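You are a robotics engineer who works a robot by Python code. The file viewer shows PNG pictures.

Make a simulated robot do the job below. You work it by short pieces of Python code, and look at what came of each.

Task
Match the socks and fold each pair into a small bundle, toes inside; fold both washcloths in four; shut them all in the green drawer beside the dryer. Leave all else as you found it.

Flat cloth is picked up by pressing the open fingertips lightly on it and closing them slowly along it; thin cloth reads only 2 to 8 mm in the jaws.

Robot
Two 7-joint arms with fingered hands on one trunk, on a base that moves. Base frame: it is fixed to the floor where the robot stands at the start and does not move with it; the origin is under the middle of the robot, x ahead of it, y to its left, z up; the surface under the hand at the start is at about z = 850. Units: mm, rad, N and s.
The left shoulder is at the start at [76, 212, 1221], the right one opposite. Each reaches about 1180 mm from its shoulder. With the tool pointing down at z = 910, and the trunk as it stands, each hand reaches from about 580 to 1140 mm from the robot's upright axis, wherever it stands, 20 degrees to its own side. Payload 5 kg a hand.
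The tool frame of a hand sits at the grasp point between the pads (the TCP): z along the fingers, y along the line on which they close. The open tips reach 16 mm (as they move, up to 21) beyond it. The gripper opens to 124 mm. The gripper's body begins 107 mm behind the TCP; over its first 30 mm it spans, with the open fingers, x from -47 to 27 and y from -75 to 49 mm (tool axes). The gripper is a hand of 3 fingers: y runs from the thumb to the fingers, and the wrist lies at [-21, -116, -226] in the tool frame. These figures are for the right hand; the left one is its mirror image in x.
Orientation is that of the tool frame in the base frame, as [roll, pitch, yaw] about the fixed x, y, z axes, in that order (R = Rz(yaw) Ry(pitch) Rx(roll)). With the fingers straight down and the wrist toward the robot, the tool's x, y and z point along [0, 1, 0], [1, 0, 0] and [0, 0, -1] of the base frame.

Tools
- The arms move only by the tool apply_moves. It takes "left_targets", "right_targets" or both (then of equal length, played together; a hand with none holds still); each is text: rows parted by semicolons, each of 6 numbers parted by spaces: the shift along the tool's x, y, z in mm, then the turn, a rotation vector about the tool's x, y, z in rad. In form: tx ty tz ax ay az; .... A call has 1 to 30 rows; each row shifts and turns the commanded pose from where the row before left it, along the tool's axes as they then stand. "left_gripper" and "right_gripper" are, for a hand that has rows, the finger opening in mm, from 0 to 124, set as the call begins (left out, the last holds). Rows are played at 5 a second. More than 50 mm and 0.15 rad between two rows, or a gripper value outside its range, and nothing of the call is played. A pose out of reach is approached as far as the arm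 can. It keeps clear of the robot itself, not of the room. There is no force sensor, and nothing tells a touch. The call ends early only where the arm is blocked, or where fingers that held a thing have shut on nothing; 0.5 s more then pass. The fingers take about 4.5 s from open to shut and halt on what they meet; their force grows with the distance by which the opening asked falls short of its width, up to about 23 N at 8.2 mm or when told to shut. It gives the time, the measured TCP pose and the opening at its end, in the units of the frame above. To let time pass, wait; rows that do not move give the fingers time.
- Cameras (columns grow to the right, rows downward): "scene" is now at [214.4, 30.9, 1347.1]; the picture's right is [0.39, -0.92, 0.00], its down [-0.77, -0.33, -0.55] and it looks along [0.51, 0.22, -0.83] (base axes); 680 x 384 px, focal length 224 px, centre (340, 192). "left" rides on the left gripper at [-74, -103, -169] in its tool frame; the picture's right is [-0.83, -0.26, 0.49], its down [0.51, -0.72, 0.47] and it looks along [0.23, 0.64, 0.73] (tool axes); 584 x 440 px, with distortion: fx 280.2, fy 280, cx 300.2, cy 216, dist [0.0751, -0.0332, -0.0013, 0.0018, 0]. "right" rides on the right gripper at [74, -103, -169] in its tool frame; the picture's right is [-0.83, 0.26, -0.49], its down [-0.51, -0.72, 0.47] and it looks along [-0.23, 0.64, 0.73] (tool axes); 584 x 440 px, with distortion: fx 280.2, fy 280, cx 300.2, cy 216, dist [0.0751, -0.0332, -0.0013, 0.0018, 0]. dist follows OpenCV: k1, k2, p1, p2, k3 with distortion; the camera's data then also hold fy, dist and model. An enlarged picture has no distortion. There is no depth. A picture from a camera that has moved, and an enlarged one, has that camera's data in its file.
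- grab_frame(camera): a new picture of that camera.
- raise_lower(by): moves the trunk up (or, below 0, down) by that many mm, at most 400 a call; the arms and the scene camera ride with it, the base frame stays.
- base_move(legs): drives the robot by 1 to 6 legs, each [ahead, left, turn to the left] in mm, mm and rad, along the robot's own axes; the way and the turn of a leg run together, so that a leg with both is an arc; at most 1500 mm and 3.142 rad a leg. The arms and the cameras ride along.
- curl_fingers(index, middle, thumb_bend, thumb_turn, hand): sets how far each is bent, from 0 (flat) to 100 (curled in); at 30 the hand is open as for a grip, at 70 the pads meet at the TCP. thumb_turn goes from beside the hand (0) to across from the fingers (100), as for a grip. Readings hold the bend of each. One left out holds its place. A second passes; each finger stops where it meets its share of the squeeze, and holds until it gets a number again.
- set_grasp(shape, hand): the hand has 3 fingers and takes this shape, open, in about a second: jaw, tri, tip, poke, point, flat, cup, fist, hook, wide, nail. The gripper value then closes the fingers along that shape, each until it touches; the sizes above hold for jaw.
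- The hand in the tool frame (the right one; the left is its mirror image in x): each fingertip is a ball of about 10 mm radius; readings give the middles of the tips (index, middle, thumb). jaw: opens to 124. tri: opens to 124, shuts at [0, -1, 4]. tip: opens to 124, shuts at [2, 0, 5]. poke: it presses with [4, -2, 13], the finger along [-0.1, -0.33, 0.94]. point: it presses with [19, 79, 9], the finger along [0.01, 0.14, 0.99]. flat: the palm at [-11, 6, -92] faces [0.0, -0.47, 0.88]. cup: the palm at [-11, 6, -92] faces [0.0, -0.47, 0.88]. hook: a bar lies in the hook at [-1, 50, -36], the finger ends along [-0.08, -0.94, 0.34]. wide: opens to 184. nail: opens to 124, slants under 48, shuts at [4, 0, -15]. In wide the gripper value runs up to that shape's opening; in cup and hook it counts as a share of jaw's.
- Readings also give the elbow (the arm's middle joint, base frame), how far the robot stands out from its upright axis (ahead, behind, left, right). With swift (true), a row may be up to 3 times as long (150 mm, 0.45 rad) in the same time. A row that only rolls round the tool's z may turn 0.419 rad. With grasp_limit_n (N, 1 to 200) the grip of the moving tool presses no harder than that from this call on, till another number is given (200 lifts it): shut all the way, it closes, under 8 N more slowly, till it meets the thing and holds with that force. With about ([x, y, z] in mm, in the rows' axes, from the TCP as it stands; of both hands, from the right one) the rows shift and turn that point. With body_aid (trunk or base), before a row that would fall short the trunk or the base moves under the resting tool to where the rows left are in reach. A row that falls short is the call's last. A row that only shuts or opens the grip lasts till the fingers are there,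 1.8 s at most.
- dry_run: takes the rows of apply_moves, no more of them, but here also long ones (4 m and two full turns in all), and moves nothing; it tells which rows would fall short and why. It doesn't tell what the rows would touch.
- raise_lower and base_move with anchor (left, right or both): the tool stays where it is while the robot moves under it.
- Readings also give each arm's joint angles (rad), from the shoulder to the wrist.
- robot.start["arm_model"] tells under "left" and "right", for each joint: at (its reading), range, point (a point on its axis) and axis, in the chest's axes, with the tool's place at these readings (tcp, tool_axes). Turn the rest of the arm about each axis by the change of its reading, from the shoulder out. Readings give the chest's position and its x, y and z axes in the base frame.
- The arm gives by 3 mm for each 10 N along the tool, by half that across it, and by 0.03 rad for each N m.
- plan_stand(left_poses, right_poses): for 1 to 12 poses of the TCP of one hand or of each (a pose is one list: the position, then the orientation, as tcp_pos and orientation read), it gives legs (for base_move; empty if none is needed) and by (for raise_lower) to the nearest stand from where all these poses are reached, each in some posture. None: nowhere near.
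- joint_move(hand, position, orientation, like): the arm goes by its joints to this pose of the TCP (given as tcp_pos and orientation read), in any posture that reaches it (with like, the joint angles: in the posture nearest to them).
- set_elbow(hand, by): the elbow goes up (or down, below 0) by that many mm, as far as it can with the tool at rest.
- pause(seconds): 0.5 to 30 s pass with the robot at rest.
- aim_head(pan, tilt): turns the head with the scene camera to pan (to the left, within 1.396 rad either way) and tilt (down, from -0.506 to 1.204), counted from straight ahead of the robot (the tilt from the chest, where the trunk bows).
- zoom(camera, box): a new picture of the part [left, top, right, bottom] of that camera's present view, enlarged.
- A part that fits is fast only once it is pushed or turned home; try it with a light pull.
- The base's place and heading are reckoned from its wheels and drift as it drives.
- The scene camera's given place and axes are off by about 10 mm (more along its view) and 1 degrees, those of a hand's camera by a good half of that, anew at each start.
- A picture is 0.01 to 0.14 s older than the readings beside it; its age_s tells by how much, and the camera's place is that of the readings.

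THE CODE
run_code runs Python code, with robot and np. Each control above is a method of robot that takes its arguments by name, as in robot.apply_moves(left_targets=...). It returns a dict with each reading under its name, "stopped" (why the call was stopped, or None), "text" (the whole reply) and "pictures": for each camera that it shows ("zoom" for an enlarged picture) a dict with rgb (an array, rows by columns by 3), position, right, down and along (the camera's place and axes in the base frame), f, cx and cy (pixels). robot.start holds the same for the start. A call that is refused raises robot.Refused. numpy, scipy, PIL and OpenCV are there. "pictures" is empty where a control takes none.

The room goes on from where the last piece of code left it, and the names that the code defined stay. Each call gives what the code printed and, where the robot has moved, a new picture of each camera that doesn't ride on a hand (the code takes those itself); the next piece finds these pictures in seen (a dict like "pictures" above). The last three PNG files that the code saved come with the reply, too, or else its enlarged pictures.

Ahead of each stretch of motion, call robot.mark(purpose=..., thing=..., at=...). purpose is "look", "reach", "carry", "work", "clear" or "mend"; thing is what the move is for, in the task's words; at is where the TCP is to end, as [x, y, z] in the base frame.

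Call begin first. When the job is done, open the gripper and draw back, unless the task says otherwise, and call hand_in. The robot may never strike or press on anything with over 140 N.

Request:
begin()

```text
The code runs in /workdir/runs/start0.
time_s: 0.0
left_tcp_pos: [494.0, 339.1, 883.6]
left_orientation: [-3.137, 0.004, 1.57]
left_opening: 123.8
left_shape: jaw
left_bend: [30.0, 30.0, 30.0, 97.0]
left_fingertips: [[-9.0, 70.3, 3.9], [15.9, 70.2, 5.4], [0.0, -71.7, 1.7]]
left_joint angles: [0.398, 0.524, 0.279, 2.51, 0.585, -1.761, 0.272]
left_elbow: [67.9, 459.0, 810.1]
right_tcp_pos: [736.2, -116.1, 880.6]
right_orientation: [3.136, 0.002, 1.564]
right_opening: 123.8
right_shape: jaw
right_bend: [30.0, 30.0, 30.0, 97.0]
right_fingertips: [[9.5, 71.4, 4.2], [-16.7, 72.5, 5.0], [0.8, -72.0, 2.3]]
right_joint angles: [0.965, 0.166, -0.295, 1.995, 0.098, -1.77, 0.346]
right_elbow: [319.0, -279.9, 813.0]
trunk travel left (down, up): [-415.0, 148.0]
robot x, y, heading: [-2.2, 1.8, -0.001]
stands out: [830.0, 260.0, 550.0, 360.0]
chest position: [58.2, -0.0, 1230.1]
chest axes: [[0.8778, 0.0, -0.479], [0.0, 1.0, 0.0], [0.479, 0.0, 0.8778]]
head pan, tilt: [0.403, 0.988]
at 0 s; pictures: scene
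```

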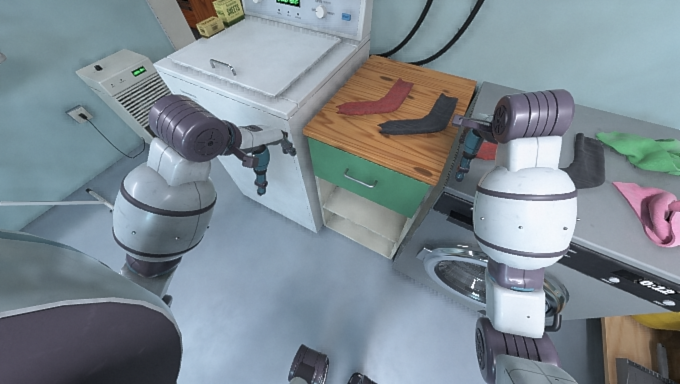

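```python
import numpy as np, cv2
from PIL import Image
print(robot.start.keys())
print(robot.start['text'])
print(robot.start['arm_model'])
def save(p,name,scale=1):
    im=Image.fromarray(p['rgb'])
    if scale!=1: im=im.resize((int(im.width*scale),int(im.height*scale)),Image.LANCZOS)
    im.save(name)
r=robot.grab_frame(camera='scene'); print(r['text']); ps=r['pictures']['scene']; print({k:v for k,v in ps.items() if k!='rgb'})
save(ps,'s.png',2)
r=robot.grab_frame(camera='left'); pl=r['pictures']['left'];print({k:v for k,v in pl.items() if k!='rgb'}); save(pl,'l.png',1.5)
r=robot.grab_frame(camera='right'); pr=r['pictures']['right'];print({k:v for k,v in pr.items() if k!='rgb'}); save(pr,'r.png',1.5)
```

```text
dict_keys(['stopped', 'text', 'time_s', 'left_tcp_pos', 'left_orientation', 'left_opening', 'left_shape', 'left_bend', 'left_fingertips', 'left_joint angles', 'left_elbow', 'right_tcp_pos', 'right_orientation', 'right_opening', 'right_shape', 'right_bend', 'right_fingertips', 'right_joint angles', 'right_elbow', 'trunk travel left (down, up)', 'robot x, y, heading', 'stands out', 'chest position', 'chest axes', 'head pan, tilt', 'pictures', 'arm_model'])
time_s: 0.0
left_tcp_pos: [494.0, 339.1, 883.6]
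left_orientation: [-3.137, 0.004, 1.57]
left_opening: 123.8
left_shape: jaw
left_bend: [30.0, 30.0, 30.0, 97.0]
left_fingertips: [[-9.0, 70.3, 3.9], [15.9, 70.2, 5.4], [0.0, -71.7, 1.7]]
left_joint angles: [0.398, 0.524, 0.279, 2.51, 0.585, -1.761, 0.272]
left_elbow: [67.9, 459.0, 810.1]
right_tcp_pos: [736.2, -116.1, 880.6]
right_orientation: [3.136, 0.002, 1.564]
right_opening: 123.8
right_shape: jaw
right_bend: [30.0, 30.0, 30.0, 97.0]
right_fingertips: [[9.5, 71.4, 4.2], [-16.7, 72.5, 5.0], [0.8, -72.0, 2.3]]
right_joint angles: [0.965, 0.166, -0.295, 1.995, 0.098, -1.77, 0.346]
right_elbow: [319.0, -279.9, 813.0]
trunk travel left (down, up): [-415.0, 148.0]
robot x, y, heading: [-2.2, 1.8, -0.001]
stands out: [830.0, 260.0, 550.0, 360.0]
chest position: [58.2, -0.0, 1230.1]
chest axes: [[0.8778, 0.0, -0.479], [0.0, 1.0, 0.0], [0.479, 0.0, 0.8778]]
head pan, tilt: [0.403, 0.988]
{'left': {'at': [0.39759, 0.5229, 0.27908, 2.50909, 0.58416, -1.76121, 0.27262], 'range': [[-1.15192, 2.96706], [-0.40143, 2.56563], [-2.56563, 2.56563], [0.03491, 2.51327], [-2.86234, 2.86234], [-2.00713, 2.00713], [-3.00197, 3.00197]], 'point': [[20.0, 127.9, 0.0], [20.0, 211.7, 0.0], [68.1, 283.4, -114.6], [210.4, 459.2, -364.2], [273.0, 439.7, -234.0], [339.6, 361.2, 48.1], [389.6, 361.0, 25.1]], 'axis': [[0.0, -1.0, 0.0], [0.922, 0.0, 0.3872], [-0.3354, -0.4994, 0.7988], [0.4399, -0.8329, -0.3359], [-0.2219, 0.2617, -0.9393], [-0.1131, -0.9637, -0.2418], [-0.909, 0.0021, 0.4168]], 'slides': [False, False, False, False, False, False, False], 'tcp': [548.6, 339.2, -95.3], 'tool_axes': [[0.0009, 1.0, -0.0032], [0.8799, 0.0007, 0.4751], [0.4751, -0.0032, -0.8799]]}, 'right': {'at': [0.96604, 0.16528, -0.29496, 1.99404, 0.09791, -1.77029, 0.34592], 'range': [[-1.15192, 2.96706], [-0.40143, 2.56563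], [-2.56563, 2.56563], [0.03491, 2.51327], [-2.86234, 2.86234], [-2.00713, 2.00713], [-3.00197, 3.00197]], 'point': [[20.0, -128.0, 0.0], [20.0, -211.7, 0.0], [136.4, -235.3, -80.5], [429.1, -280.2, -241.0], [492.4, -234.8, -117.7], [552.0, -136.0, 159.5], [602.2, -136.4, 137.0]], 'axis': [[0.0, -1.0, 0.0], [-0.5686, 0.0, -0.8226], [0.8114, -0.1646, -0.5609], [0.0358, -0.9438, 0.3287], [0.1986, 0.329, 0.9232], [0.1313, -0.9424, 0.3076], [0.9126, -0.0063, -0.4088]], 'slides': [False, False, False, False, False, False, False], 'tcp': [762.4, -116.0, 18.0], 'tool_axes': [[0.0077, 1.0, 0.0019], [0.8757, -0.0077, 0.4829], [0.4829, -0.002, -0.8757]]}}
taken
{'position': array([ 214.4,   30.9, 1347.1]), 'right': array([ 0.3925, -0.9197,  0.    ]), 'down': array([-0.768 , -0.3277, -0.5503]), 'along': array([ 0.5061,  0.216 , -0.835 ]), 'f': 223.9, 'cx': 340.0, 'cy': 192.0, 'age_s': 0.048}
{'position': array([ 390.7,  265.6, 1053. ]), 'right': array([-0.2642, -0.8321, -0.4878]), 'down': array([-0.7239,  0.5052, -0.4698]), 'along': array([ 0.6374,  0.229 , -0.7358]), 'f': 280.2, 'cx': 300.2, 'cy': 216.0, 'fy': 280.0, 'dist': array([ 0.0751, -0.0332, -0.0013,  0.0018,  0.    ]), 'model': 'radial', 'age_s': 0.017}
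{'position': array([ 632.8,  -40.9, 1050.1]), 'right': array([ 0.2527, -0.8311,  0.4954]), 'down': array([-0.7241, -0.5021, -0.473 ]), 'along': array([ 0.6418, -0.2392, -0.7286]), 'f': 280.2, 'cx': 300.2, 'cy': 216.0, 'fy': 280.0, 'dist': array([ 0.0751, -0.0332, -0.0013,  0.0018,  0.    ]), 'model': 'radial', 'age_s': 0.031}
at 0 s; pictures: s.png, l.png, r.png
```

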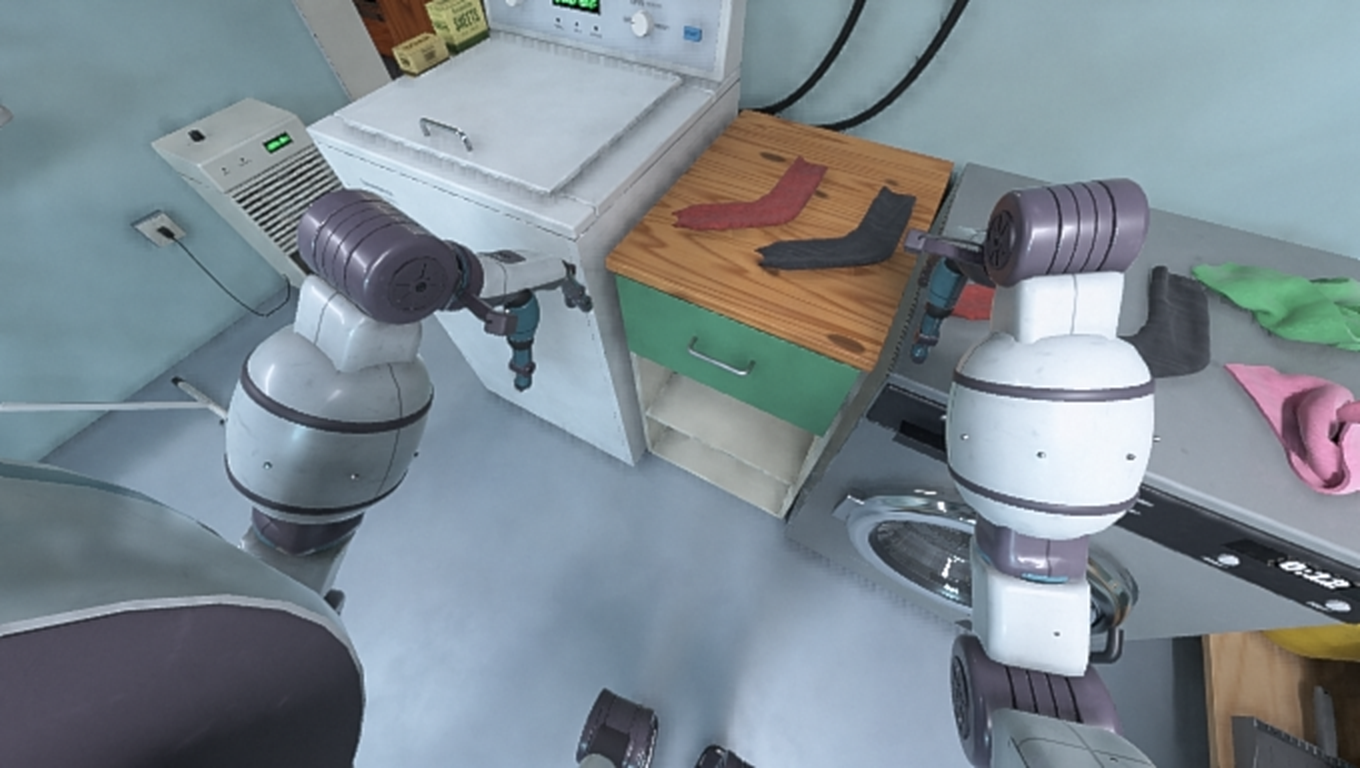

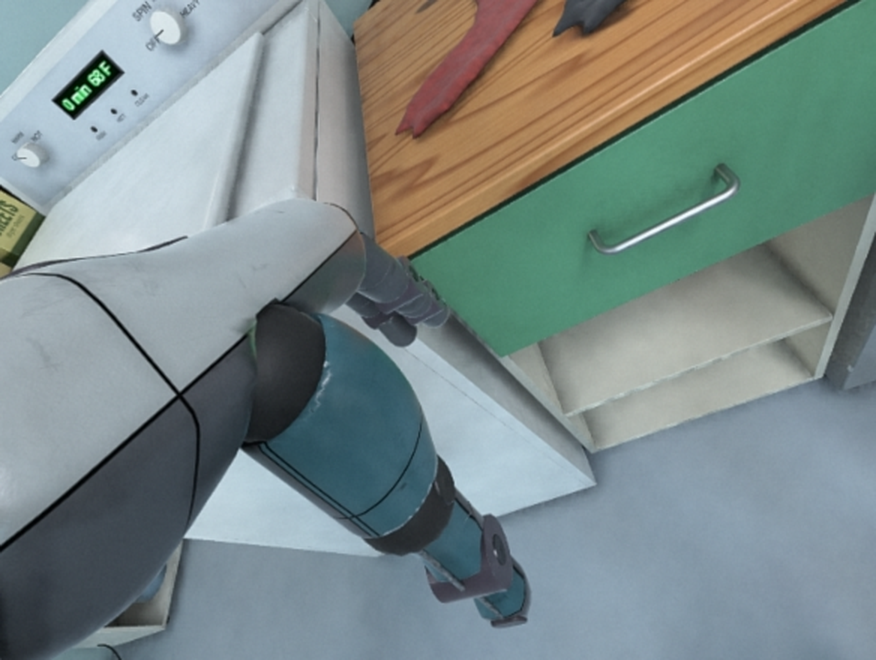

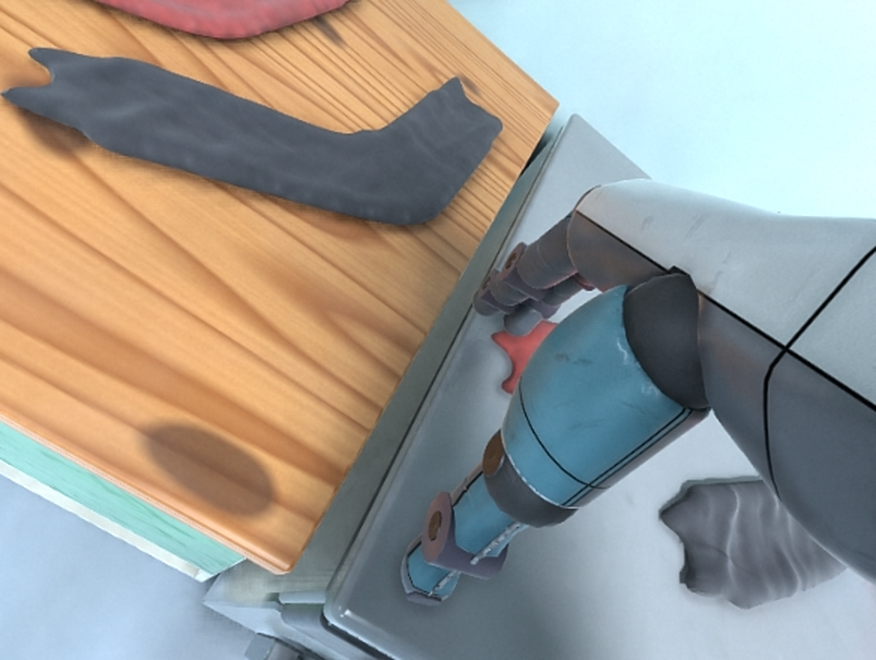

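```python
r=robot.zoom(camera='scene',box=[300,50,500,200]); z1=r['pictures']['zoom']; save(z1,'z1.png'); print({k:v for k,v in z1.items() if k!='rgb'}, z1['rgb'].shape)
robot.mark(purpose='look',thing='socks and washcloths on the dryer',at=[736,-116,881])
r=robot.aim_head(pan=-0.45,tilt=0.75); print(r['text'])
ps2=r['pictures']['scene']; save(ps2,'s.png',2); print({k:v for k,v in ps2.items() if k!='rgb'})
```

```text
{'position': array([ 214.4,   30.9, 1347.1]), 'right': array([ 0.3925, -0.9197,  0.    ]), 'down': array([-0.768 , -0.3277, -0.5503]), 'along': array([ 0.5061,  0.216 , -0.835 ]), 'f': 573.3, 'cx': 186.4, 'cy': 363.5, 'age_s': 0.048} (384, 680, 3)
time_s: 1.6
left_tcp_pos: [494.0, 339.1, 883.6]
left_orientation: [-3.137, 0.004, 1.57]
left_opening: 123.8
left_shape: jaw
left_bend: [30.0, 30.0, 30.0, 97.0]
left_fingertips: [[-9.0, 70.3, 3.9], [15.9, 70.2, 5.4], [0.0, -71.7, 1.7]]
left_joint angles: [0.398, 0.524, 0.279, 2.51, 0.585, -1.761, 0.272]
left_elbow: [67.9, 459.0, 810.1]
right_tcp_pos: [736.1, -116.1, 880.6]
right_orientation: [3.136, 0.002, 1.564]
right_opening: 123.8
right_shape: jaw
right_bend: [30.0, 30.0, 30.0, 97.0]
right_fingertips: [[9.5, 71.4, 4.2], [-16.7, 72.5, 5.0], [0.8, -72.0, 2.3]]
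right_joint angles: [0.965, 0.166, -0.295, 1.995, 0.098, -1.77, 0.346]
right_elbow: [319.0, -279.9, 813.0]
trunk travel left (down, up): [-415.0, 148.0]
robot x, y, heading: [-2.2, 1.8, -0.001]
stands out: [830.0, 260.0, 550.0, 360.0]
chest position: [58.2, -0.0, 1230.1]
chest axes: [[0.8778, 0.0, -0.479], [0.0, 1.0, 0.0], [0.479, 0.0, 0.8778]]
head pan, tilt: [-0.452, 0.75]
Traceback (most recent call last):
  File "code2", line 5, in <module>
    ps2=r['pictures']['scene']; save(ps2,'s.png',2); print({k:v for k,v in ps2.items() if k!='rgb'})
        ~~~~~~~~~~~~~^^^^^^^^^
KeyError: 'scene'
at 2 s; pictures: scene, z1.png
```

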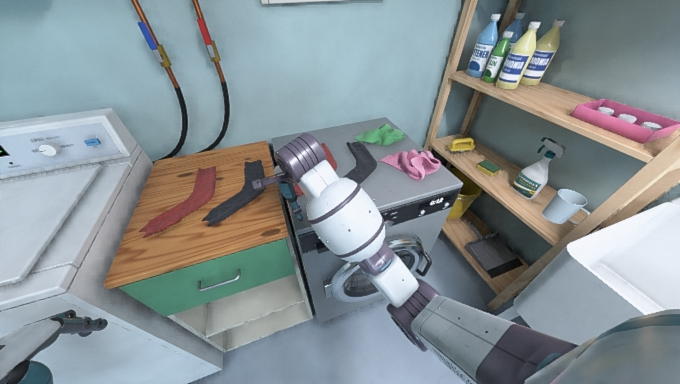

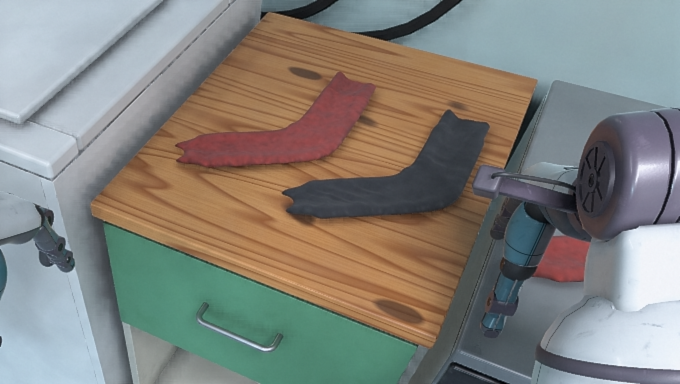

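```python
def grab(c='scene'):
    return robot.grab_frame(camera=c)['pictures'][c]
def zoom(box,c='scene'):
    return robot.zoom(camera=c,box=list(box))['pictures']['zoom']
def info(p): print({k:(np.round(v,4).tolist() if isinstance(v,np.ndarray) else v) for k,v in p.items() if k!='rgb'})
ps2=grab(); info(ps2); save(ps2,'s.png',2)
z2=zoom([310,105,470,195]); save(z2,'z2.png',2); info(z2)
z3=zoom([90,130,310,254]); save(z3,'z3.png',2); info(z3)
```

```text
{'position': [226.5, -41.1, 1367.7], 'right': [-0.4366, -0.8996, 0.0], 'down': [-0.6131, 0.2976, -0.7318], 'along': [0.6584, -0.3195, -0.6815], 'f': 223.9, 'cx': 340.0, 'cy': 192.0, 'age_s': 0.045}
{'position': [226.5, -41.1, 1367.7], 'right': [-0.4366, -0.8996, 0.0], 'down': [-0.6131, 0.2976, -0.7318], 'along': [0.6584, -0.3195, -0.6815], 'f': 951.7, 'cx': 127.5, 'cy': 370.5, 'age_s': 0.045}
{'position': [226.5, -41.1, 1367.7], 'right': [-0.4366, -0.8996, 0.0], 'down': [-0.6131, 0.2976, -0.7318], 'along': [0.6584, -0.3195, -0.6815], 'f': 692.2, 'cx': 772.7, 'cy': 192.0, 'age_s': 0.045}
at 2 s; pictures: s.png, z2.png, z3.png
```

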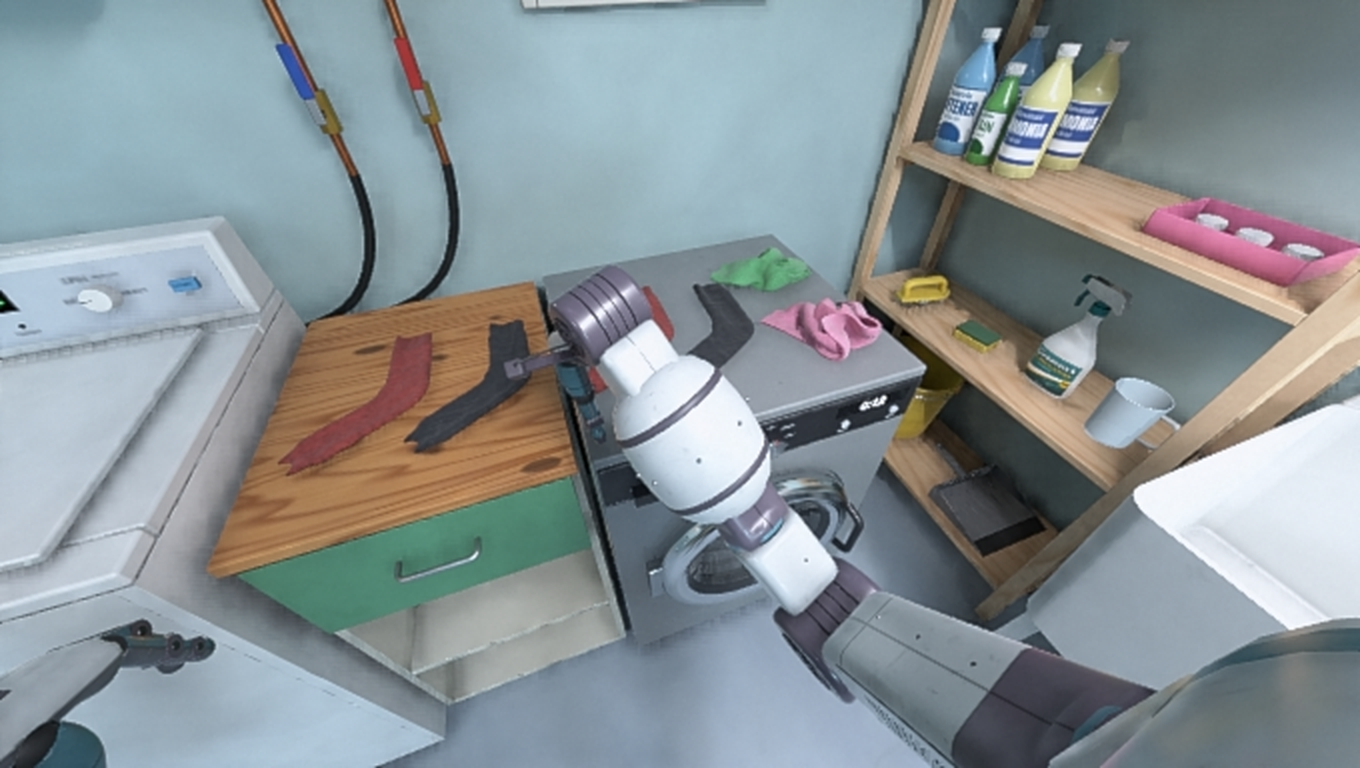

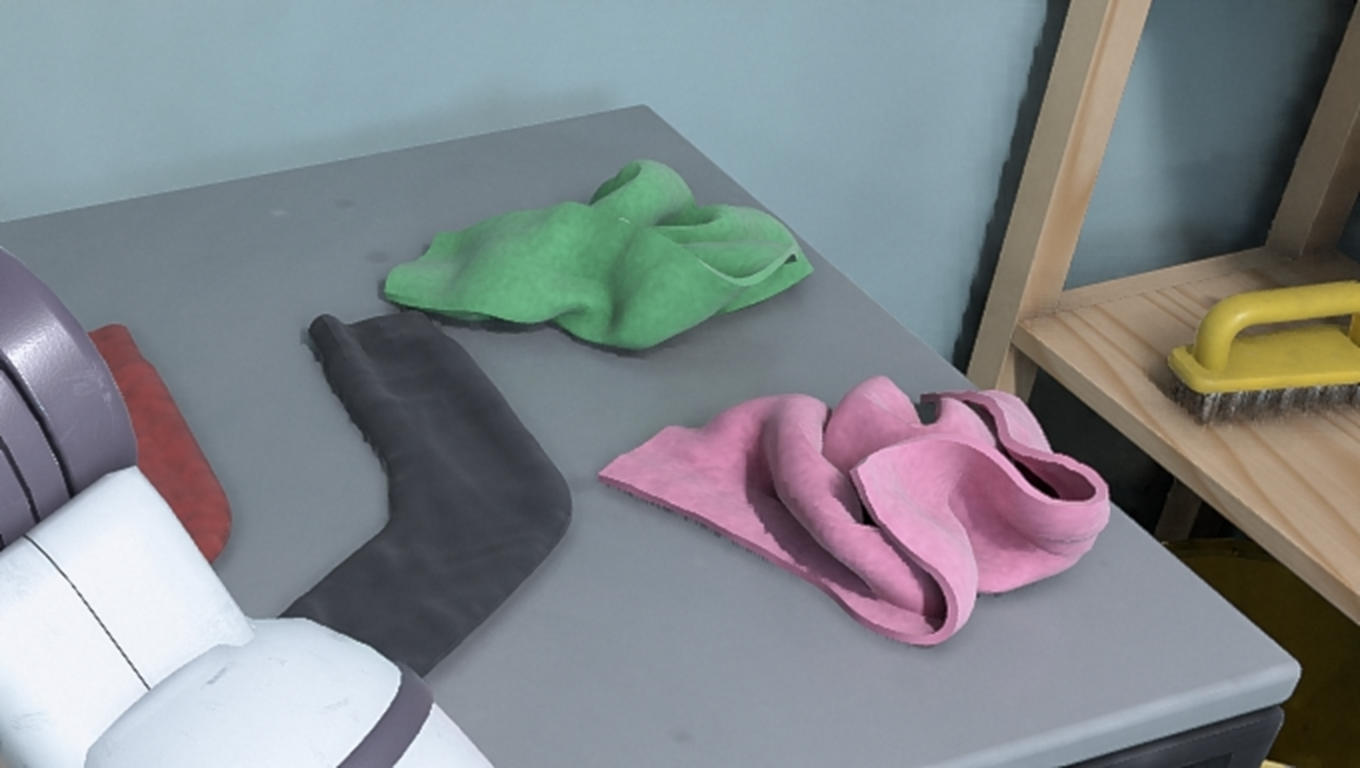

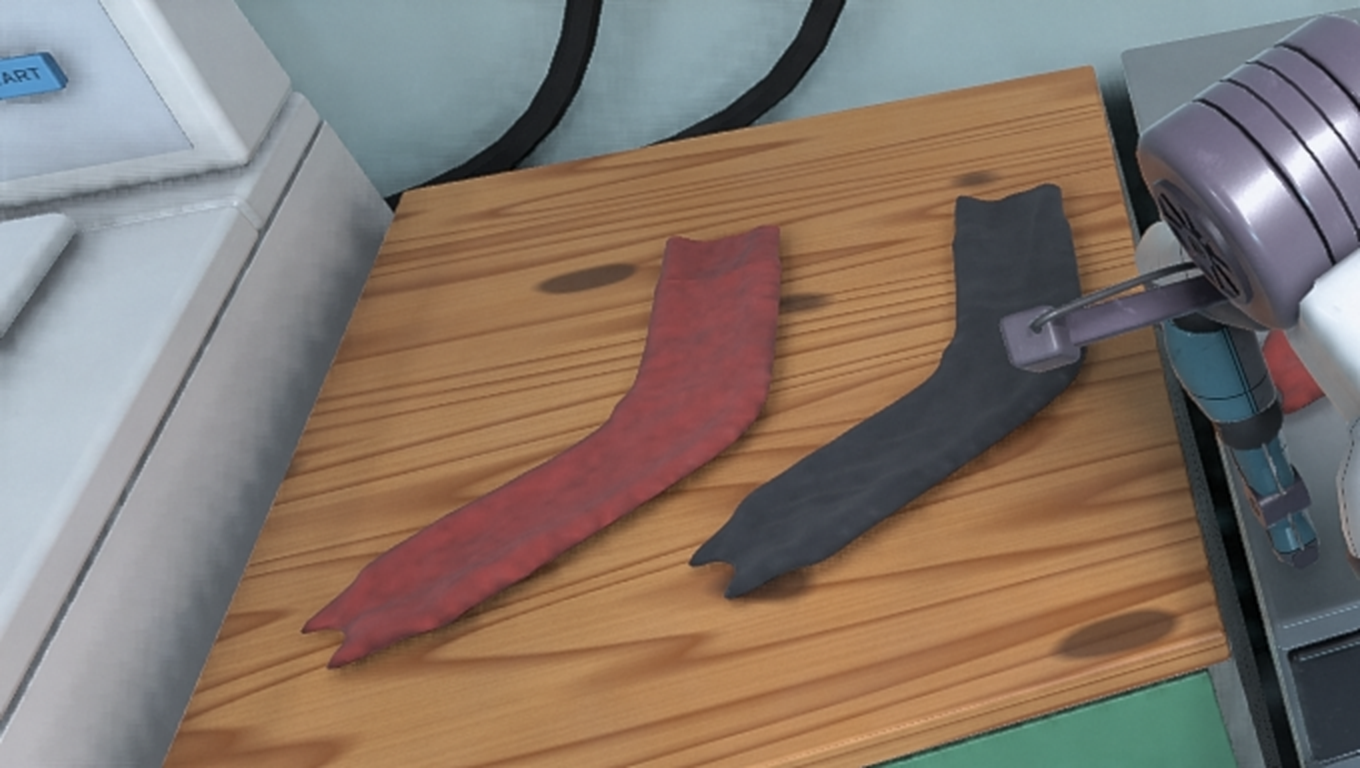

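```python
from scipy.spatial.transform import Rotation as Rot
def ray(p,u,v):
    if 'dist' in p and p.get('dist') is not None:
        K=np.array([[p['f'],0,p['cx']],[0,p['fy'],p['cy']],[0,0,1]])
        x,y=cv2.undistortPoints(np.array([[[u,v]]],float),K,np.array(p['dist']))[0,0]
    else:
        x=(u-p['cx'])/p['f']; y=(v-p['cy'])/p['f']
    d=p['along']+x*p['right']+y*p['down']
    return np.array(p['position']),d/np.linalg.norm(d)
def onz(p,u,v,z):
    o,d=ray(p,u,v); return o+d*(z-o[2])/d[2]
def tri(*obs):
    A=np.zeros((3,3));b=np.zeros(3);rs=[]
    for p,u,v in obs:
        o,d=ray(p,u,v);M=np.eye(3)-np.outer(d,d);A+=M;b+=M@o;rs.append((o,M))
    X=np.linalg.solve(A,b)
    return X.round(1),[round(float(np.linalg.norm(M@(X-o))),1) for o,M in rs]
def proj(p,X):
    X=np.asarray(X,float); D=X-p['position']
    z=D@p['along'];x=D@p['right']/z;y=D@p['down']/z
    if 'dist' in p and p.get('dist') is not None:
        k1,k2,p1,p2,k3=p['dist'];r2=x*x+y*y;s=1+k1*r2+k2*r2*r2+k3*r2**3
        xd=x*s+2*p1*x*y+p2*(r2+2*x*x);yd=y*s+p1*(r2+2*y*y)+2*p2*x*y
        bad=(z<=0)|(r2>2.2)
        return np.where(bad,-1e4,p['f']*xd+p['cx']),np.where(bad,-1e4,p['fy']*yd+p['cy'])
    return np.where(z<=0,-1e4,p['f']*x+p['cx']),np.where(z<=0,-1e4,p['f']*y+p['cy'])
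def ortho(p,z,xr,yr,s=1.5,name=None,grid=50,marks=()):
    # picture: up = +x, right = -y
    xs=np.arange(xr[1],xr[0],-1/s); ys=np.arange(yr[1],yr[0],-1/s)
    Y,X=np.meshgrid(ys,xs); P=np.stack([X,Y,np.full_like(X,z)],-1)
    u,v=proj(p,P)
    im=cv2.remap(p['rgb'],(u-0.5).astype(np.float32),(v-0.5).astype(np.float32),cv2.INTER_CUBIC)
    im=np.ascontiguousarray(im)
    if grid:
        ov=im.copy()
        for x in range(int(np.ceil(xr[0]/grid))*grid,int(xr[1])+1,grid):
            r_=int((xr[1]-x)*s); cv2.line(ov,(0,r_),(im.shape[1],r_),(255,255,0),1)
        for y in range(int(np.ceil(yr[0]/grid))*grid,int(yr[1])+1,grid):
            c=int((yr[1]-y)*s); cv2.line(ov,(c,0),(c,im.shape[0]),(255,255,0),1)
        im=cv2.addWeighted(ov,0.3,im,0.7,0)
        for x in range(int(np.ceil(xr[0]/grid))*grid,int(xr[1])+1,grid):
            cv2.putText(im,str(x),(2,int((xr[1]-x)*s)-2),0,0.42,(255,255,0),1,cv2.LINE_AA)
        for y in range(int(np.ceil(yr[0]/grid))*grid,int(yr[1])+1,grid):
            cv2.putText(im,str(y),(int((yr[1]-y)*s)+2,12),0,0.42,(255,255,0),1,cv2.LINE_AA)
    for m in marks:
        cv2.circle(im,(int((yr[1]-m[1])*s),int((xr[1]-m[0])*s)),4,(0,255,255),1,cv2.LINE_AA)
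    if name: Image.fromarray(im).save(name)
    return im
print('cab front right',tri((ps,871/2,371/2),(pr,288/1.5,573/1.5),(z3,1227/2,660/2)))
print('cab back right',tri((ps,953/2,161/2),(pr,559/1.5,103/1.5),(z3,1093/2,67/2)))
print('cab front left',tri((ps,607/2,262/2),(ps2,208/2,570/2),(z1,90,205)))
print('dryer back left',tri((ps,967/2,163/2),(pr,574/1.5,114/1.5),(z3,1123/2,52/2)))
print('dark toe a',tri((z3,690/2,563/2),(pr,30/1.5,50/1.5),(z1,283,193),(pl,554/1.5,35/1.5)))
print('dark toe b',tri((z3,727/2,598/2),(pr,2/1.5,94/1.5),(z1,287,210),(pl,584/1.5,35/1.5)))
print('red toe a',tri((z3,302/2,631/2),(z1,176,146),(pl,396/1.5,133/1.5)))
print('red toe b',tri((z3,328/2,667/2),(z1,177,161),(pl,413/1.5,138/1.5)))
print('dark cuff',tri((z3,958/2,197/2),(z1,448,110),(pr,456/1.5,77/1.5)))
print('handle L',tri((ps2,399/2,580/2),(z1,199,319),(pl,603/1.5,250/1.5)))
print('handle R',tri((ps2,477/2,558/2),(z1,271,350),(pl,735/1.5,188/1.5)))
print('handle L base',tri((ps2,399/2,565/2),(z1,204,306),(pl,593/1.5,236/1.5)))
print('handle R base',tri((ps2,477/2,541/2),(z1,278,337),(pl,719/1.5,170/1.5)))
ortho(ps2,850,(550,1350),(-800,500),s=1.0,name='o.png')
```

```text
cab front right (array([656.8, -78.5, 818.6]), [5.6, 4.4, 6.4])
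cab back right (array([1124.3, -124.7,  885.9]), [11.5, 3.2, 9.1])
cab front left (array([703.9, 374.7, 830.2]), [1.7, 5.3, 4.7])
dryer back left (array([1142. , -149.5,  880.7]), [9.2, 2.3, 7.5])
dark toe a (array([810.8, 147.5, 844.2]), [8.0, 10.9, 2.8, 5.6])
dark toe b (array([780. , 133.1, 843.8]), [8.4, 9.9, 4.0, 5.6])
red toe a (array([844.3, 314.9, 841.6]), [5.7, 5.4, 0.5])
red toe b (array([815.4, 300.9, 840.9]), [5.5, 5.5, 0.2])
dark cuff (array([991.1, -21.5, 894.6]), [6.8, 8.5, 7.0])
handle L (array([659.4, 202.9, 722.6]), [4.6, 6.4, 1.8])
handle R (array([641.5,  95.5, 729. ]), [5.4, 8.7, 3.4])
handle L base (array([681.3, 202.7, 724.3]), [4.2, 7.4, 3.4])
handle R base (array([666.9,  92.3, 729.4]), [3.8, 7.3, 3.6])
at 2 s; pictures: o.png
```

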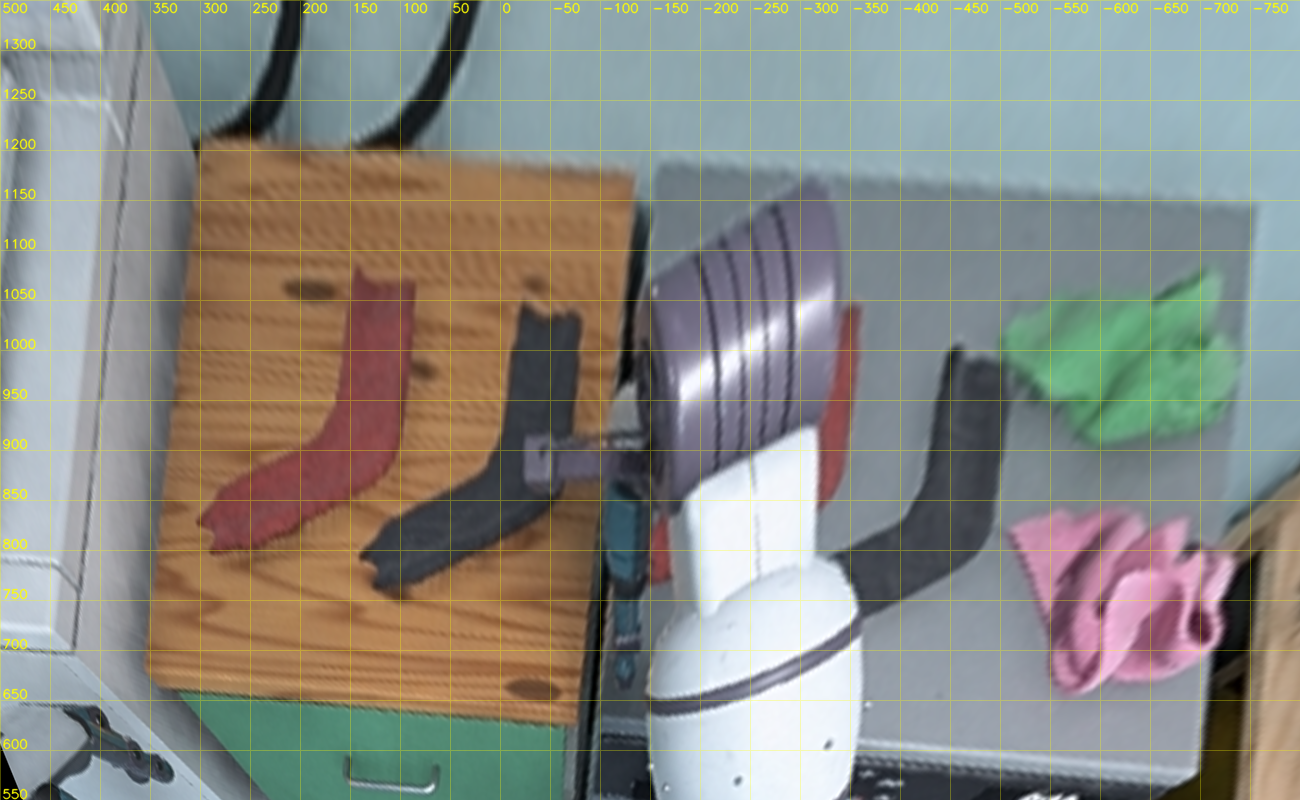

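```python
za=zoom([0,10,160,130],'right'); save(za,'a.png',1.5); info(za)
zb=zoom([220,35,380,155],'right'); save(zb,'b.png',1.5); info(zb)
zc=zoom([420,300,584,424],'right'); save(zc,'c.png',1.5); info(zc)
```

```text
{'position': [632.8, -40.9, 1050.1], 'right': [0.2527, -0.8311, 0.4954], 'down': [-0.7241, -0.5021, -0.4729], 'along': [0.6418, -0.2391, -0.7286], 'f': 1051.5, 'cx': 1092.4, 'cy': 749.0, 'age_s': 0.028}
{'position': [632.8, -40.9, 1050.1], 'right': [0.2527, -0.8311, 0.4954], 'down': [-0.7241, -0.5021, -0.4729], 'along': [0.6418, -0.2391, -0.7286], 'f': 1032.7, 'cx': 293.3, 'cy': 657.5, 'age_s': 0.028}
{'position': [632.8, -40.9, 1050.1], 'right': [0.2527, -0.8311, 0.4954], 'down': [-0.7241, -0.5021, -0.4729], 'along': [0.6418, -0.2391, -0.7286], 'f': 1030.5, 'cx': -420.4, 'cy': -297.3, 'age_s': 0.028}
at 2 s; pictures: a.png, b.png, c.png
```

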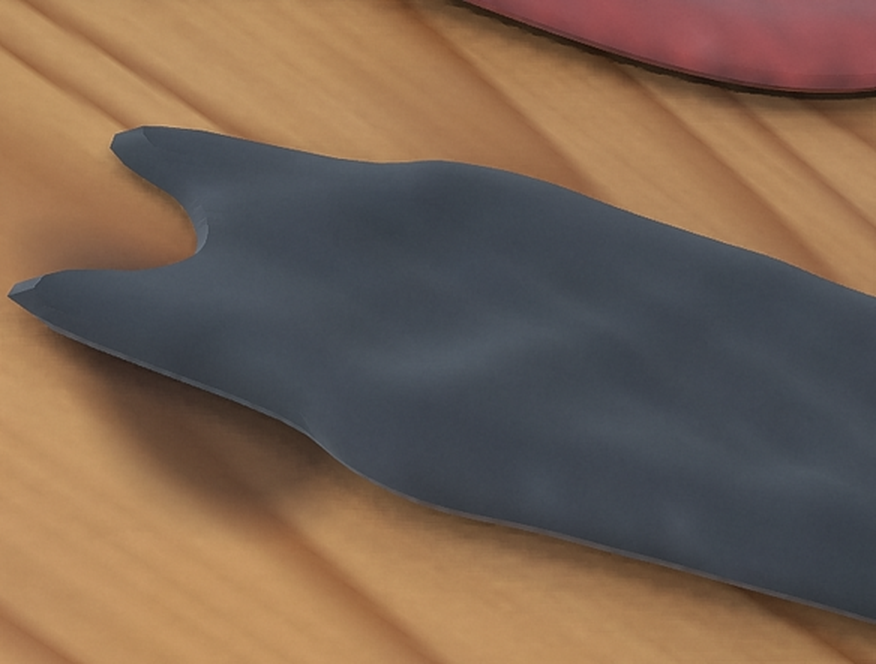

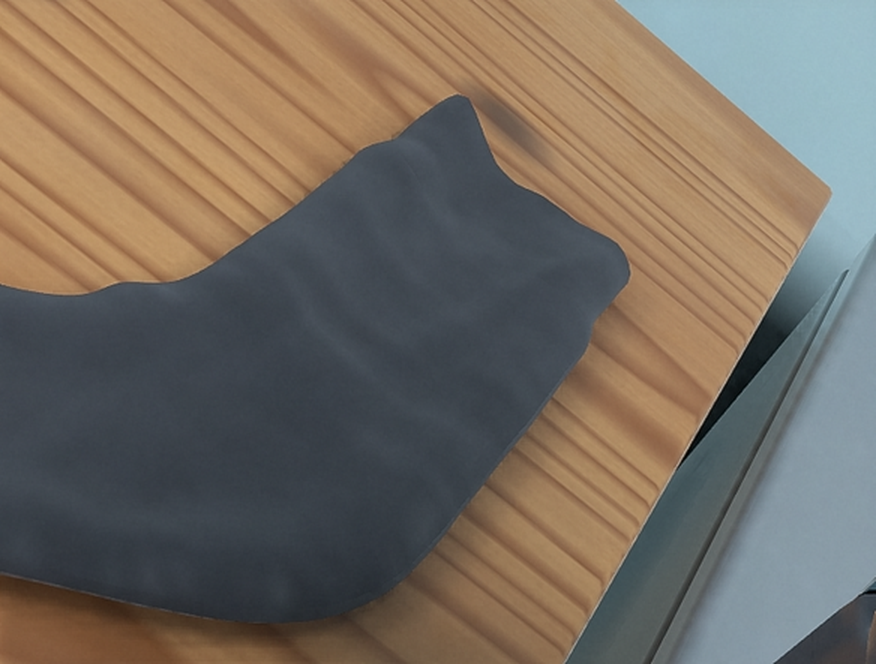

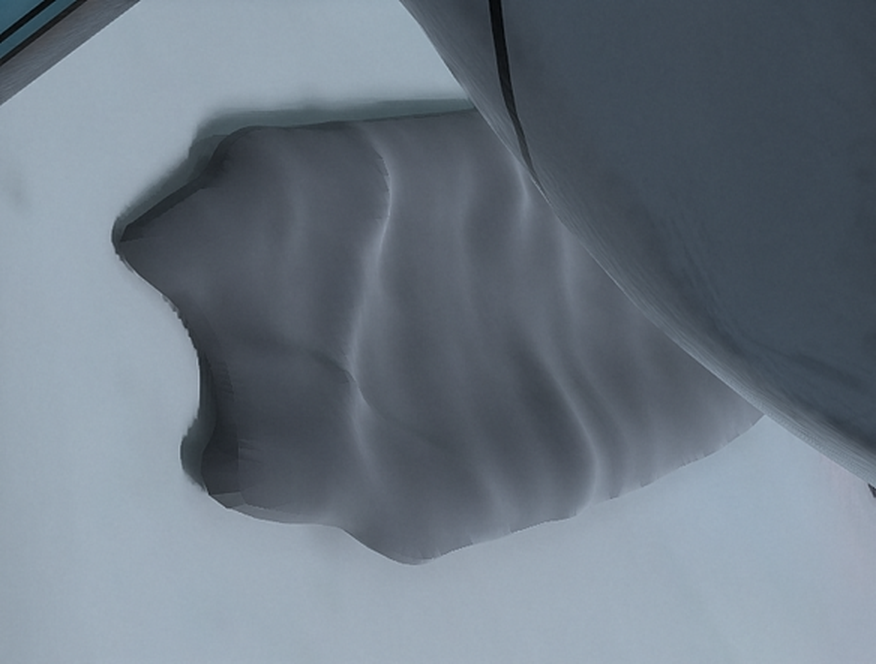

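```python
zg=zoom([345,115,425,160]); save(zg,'a.png',2); info(zg)
zp=zoom([372,142,452,187]); save(zp,'b.png',2); info(zp)
zf=zoom([240,165,354,229]); save(zf,'c.png',2); info(zf)
```

```text
{'position': [226.5, -41.1, 1367.7], 'right': [-0.4366, -0.8996, 0.0], 'down': [-0.6131, 0.2976, -0.7318], 'along': [0.6584, -0.3195, -0.6815], 'f': 1903.5, 'cx': -42.5, 'cy': 655.2, 'age_s': 0.045}
{'position': [226.5, -41.1, 1367.7], 'right': [-0.4366, -0.8996, 0.0], 'down': [-0.6131, 0.2976, -0.7318], 'along': [0.6584, -0.3195, -0.6815], 'f': 1903.5, 'cx': -272.0, 'cy': 425.8, 'age_s': 0.045}
{'position': [226.5, -41.1, 1367.7], 'right': [-0.4366, -0.8996, 0.0], 'down': [-0.6131, 0.2976, -0.7318], 'along': [0.6584, -0.3195, -0.6815], 'f': 1335.8, 'cx': 596.5, 'cy': 162.2, 'age_s': 0.045}
at 2 s; pictures: a.png, b.png, c.png
```

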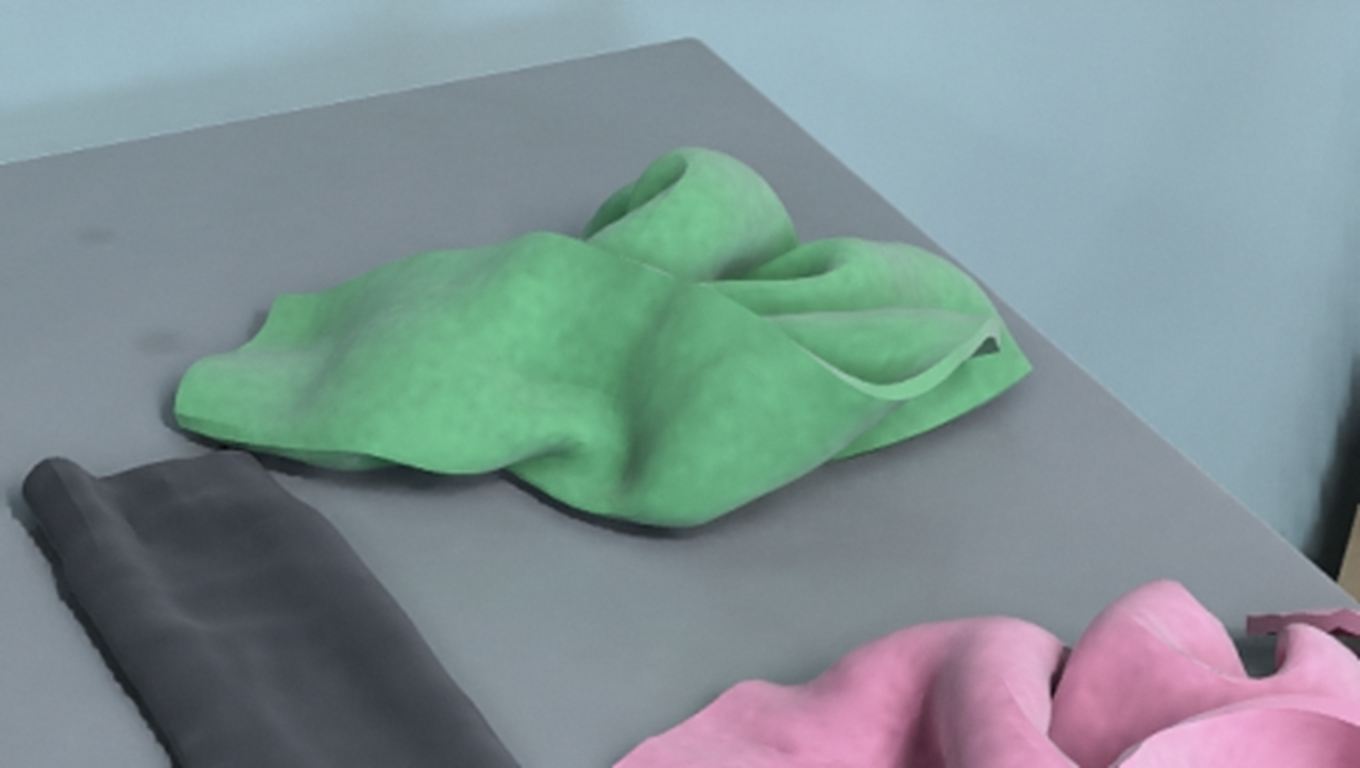

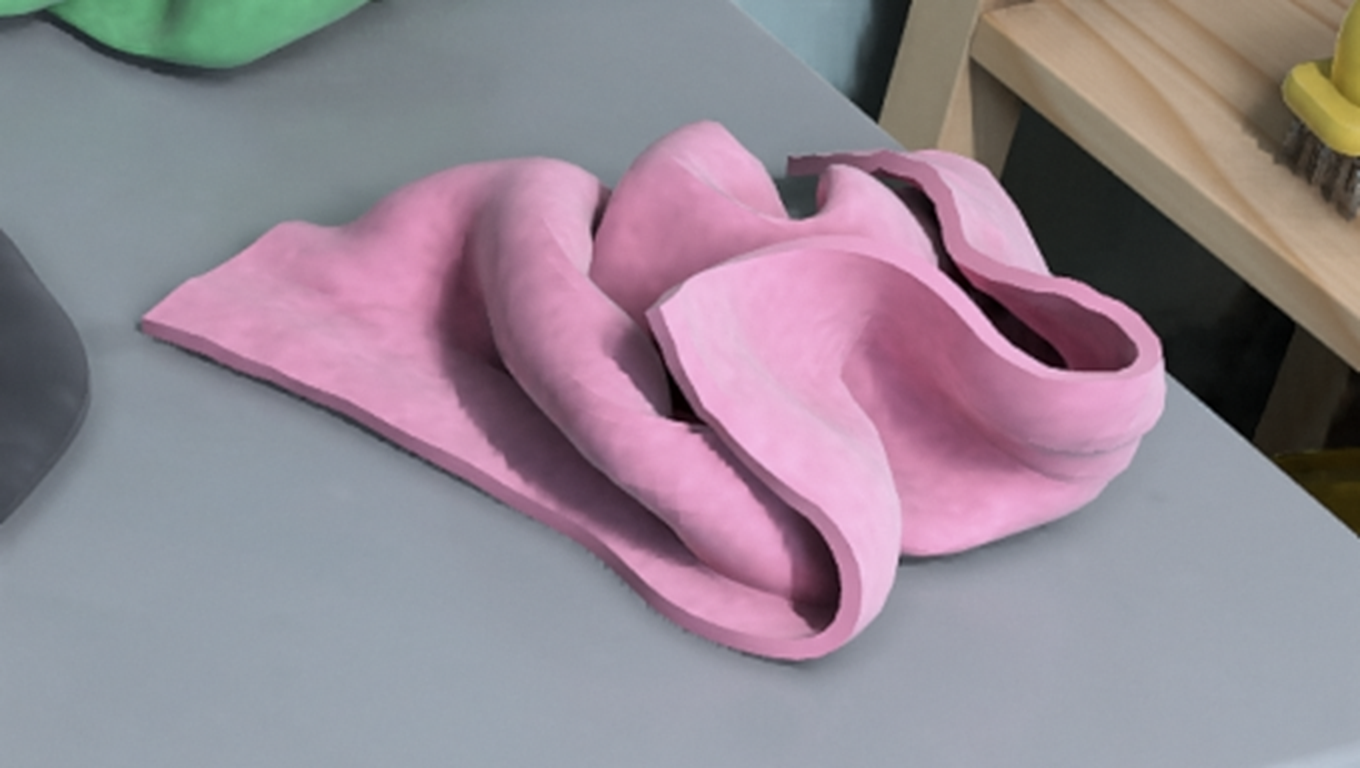

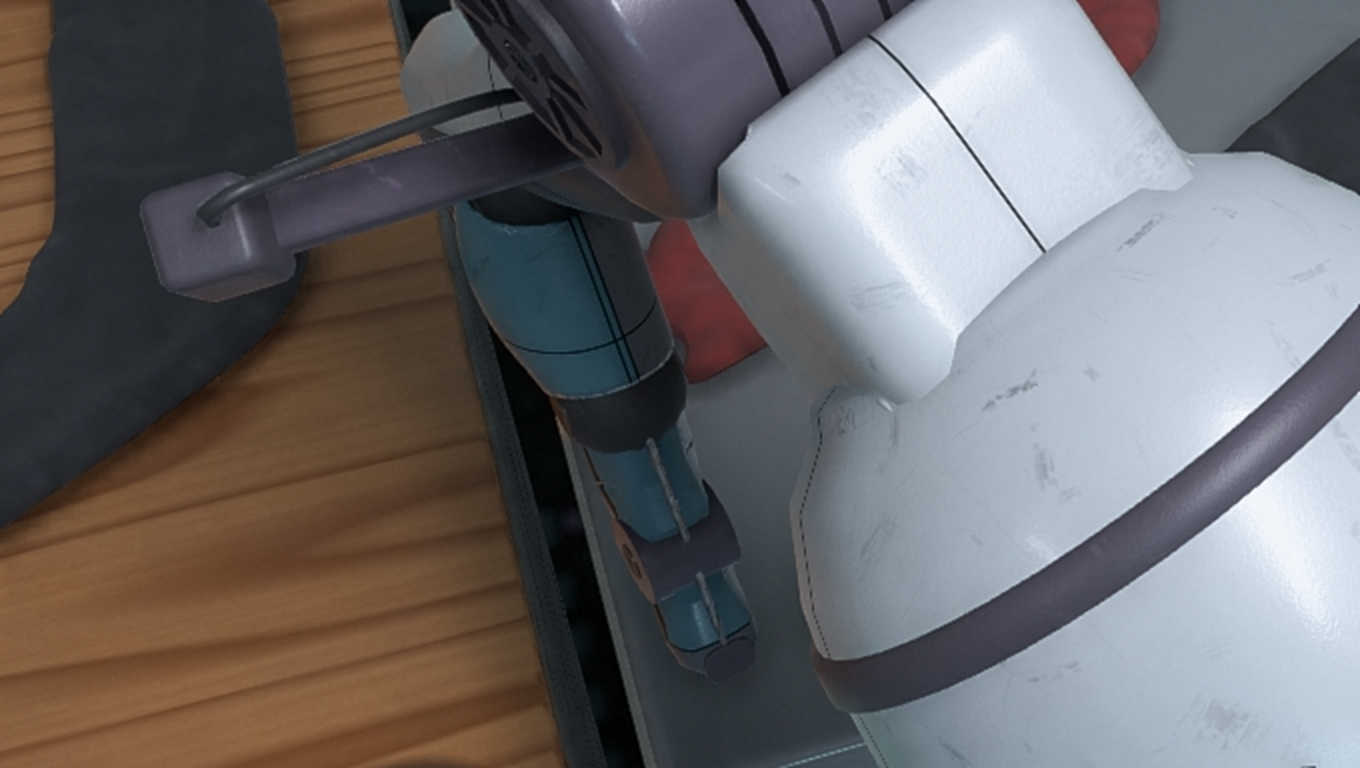

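```python
def Rof(o): return Rot.from_euler('xyz',o).as_matrix()
st=robot.start
Rr=Rof(st['right_orientation']); Rl=Rof(st['left_orientation'])
thR=np.array(st['right_tcp_pos'])+Rr@np.array(st['right_fingertips'][2]); thL=np.array(st['left_tcp_pos'])+Rl@np.array(st['left_fingertips'][2])
print(thR,np.array(proj(zf,thR))*2, 'cam',np.array(proj(zf,pr['position']))*2)
print(np.array(proj(ps,thR))*2,np.array(proj(ps,thL))*2, np.array(proj(pr,thR))*1.5,np.array(proj(pl,thL))*1.5)
zr1=zoom([0,0,380,400],'right'); zl1=zoom([220,0,584,200],'left'); zs2=zoom([100,135,300,290])
zrt=zoom([230,320,350,420],'right'); zlt=zoom([280,340,400,430],'left')
A=ortho(z1,850,(620,1220),(-150,380),s=1.2,grid=50); B=ortho(zs2,850,(620,1220),(-150,380),s=1.2,grid=50)
C=ortho(zr1,850,(620,1220),(-150,380),s=1.2,grid=50); D=ortho(zl1,850,(620,1220),(-150,380),s=1.2,grid=50)
Image.fromarray(np.hstack([A,B])).save('a.png'); Image.fromarray(np.hstack([C,D])).save('b.png')
def draw_tips(p,pts,r=10):
    im=p['rgb'].copy()
    for X in pts:
        u,v=proj(p,X); d=(np.asarray(X)-p['position'])@p['along']
        cv2.circle(im,(int(u),int(v)),int(p['f']*r/d),(255,255,0),1,cv2.LINE_AA)
    return im
Image.fromarray(np.hstack([draw_tips(zrt,[thR]),draw_tips(zlt,[thL])])).save('c.png')
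```

```text
[ 664.22105182 -114.81618852  877.89577242] [676.54156092 606.37196567] cam [212.6141751  232.62080754]
[916.53305293 353.9101093 ] [518.54090734 380.11546929] [408.70765923 575.27320215] [486.84004151 572.96261846]
at 2 s; pictures: a.png, b.png, c.png
```

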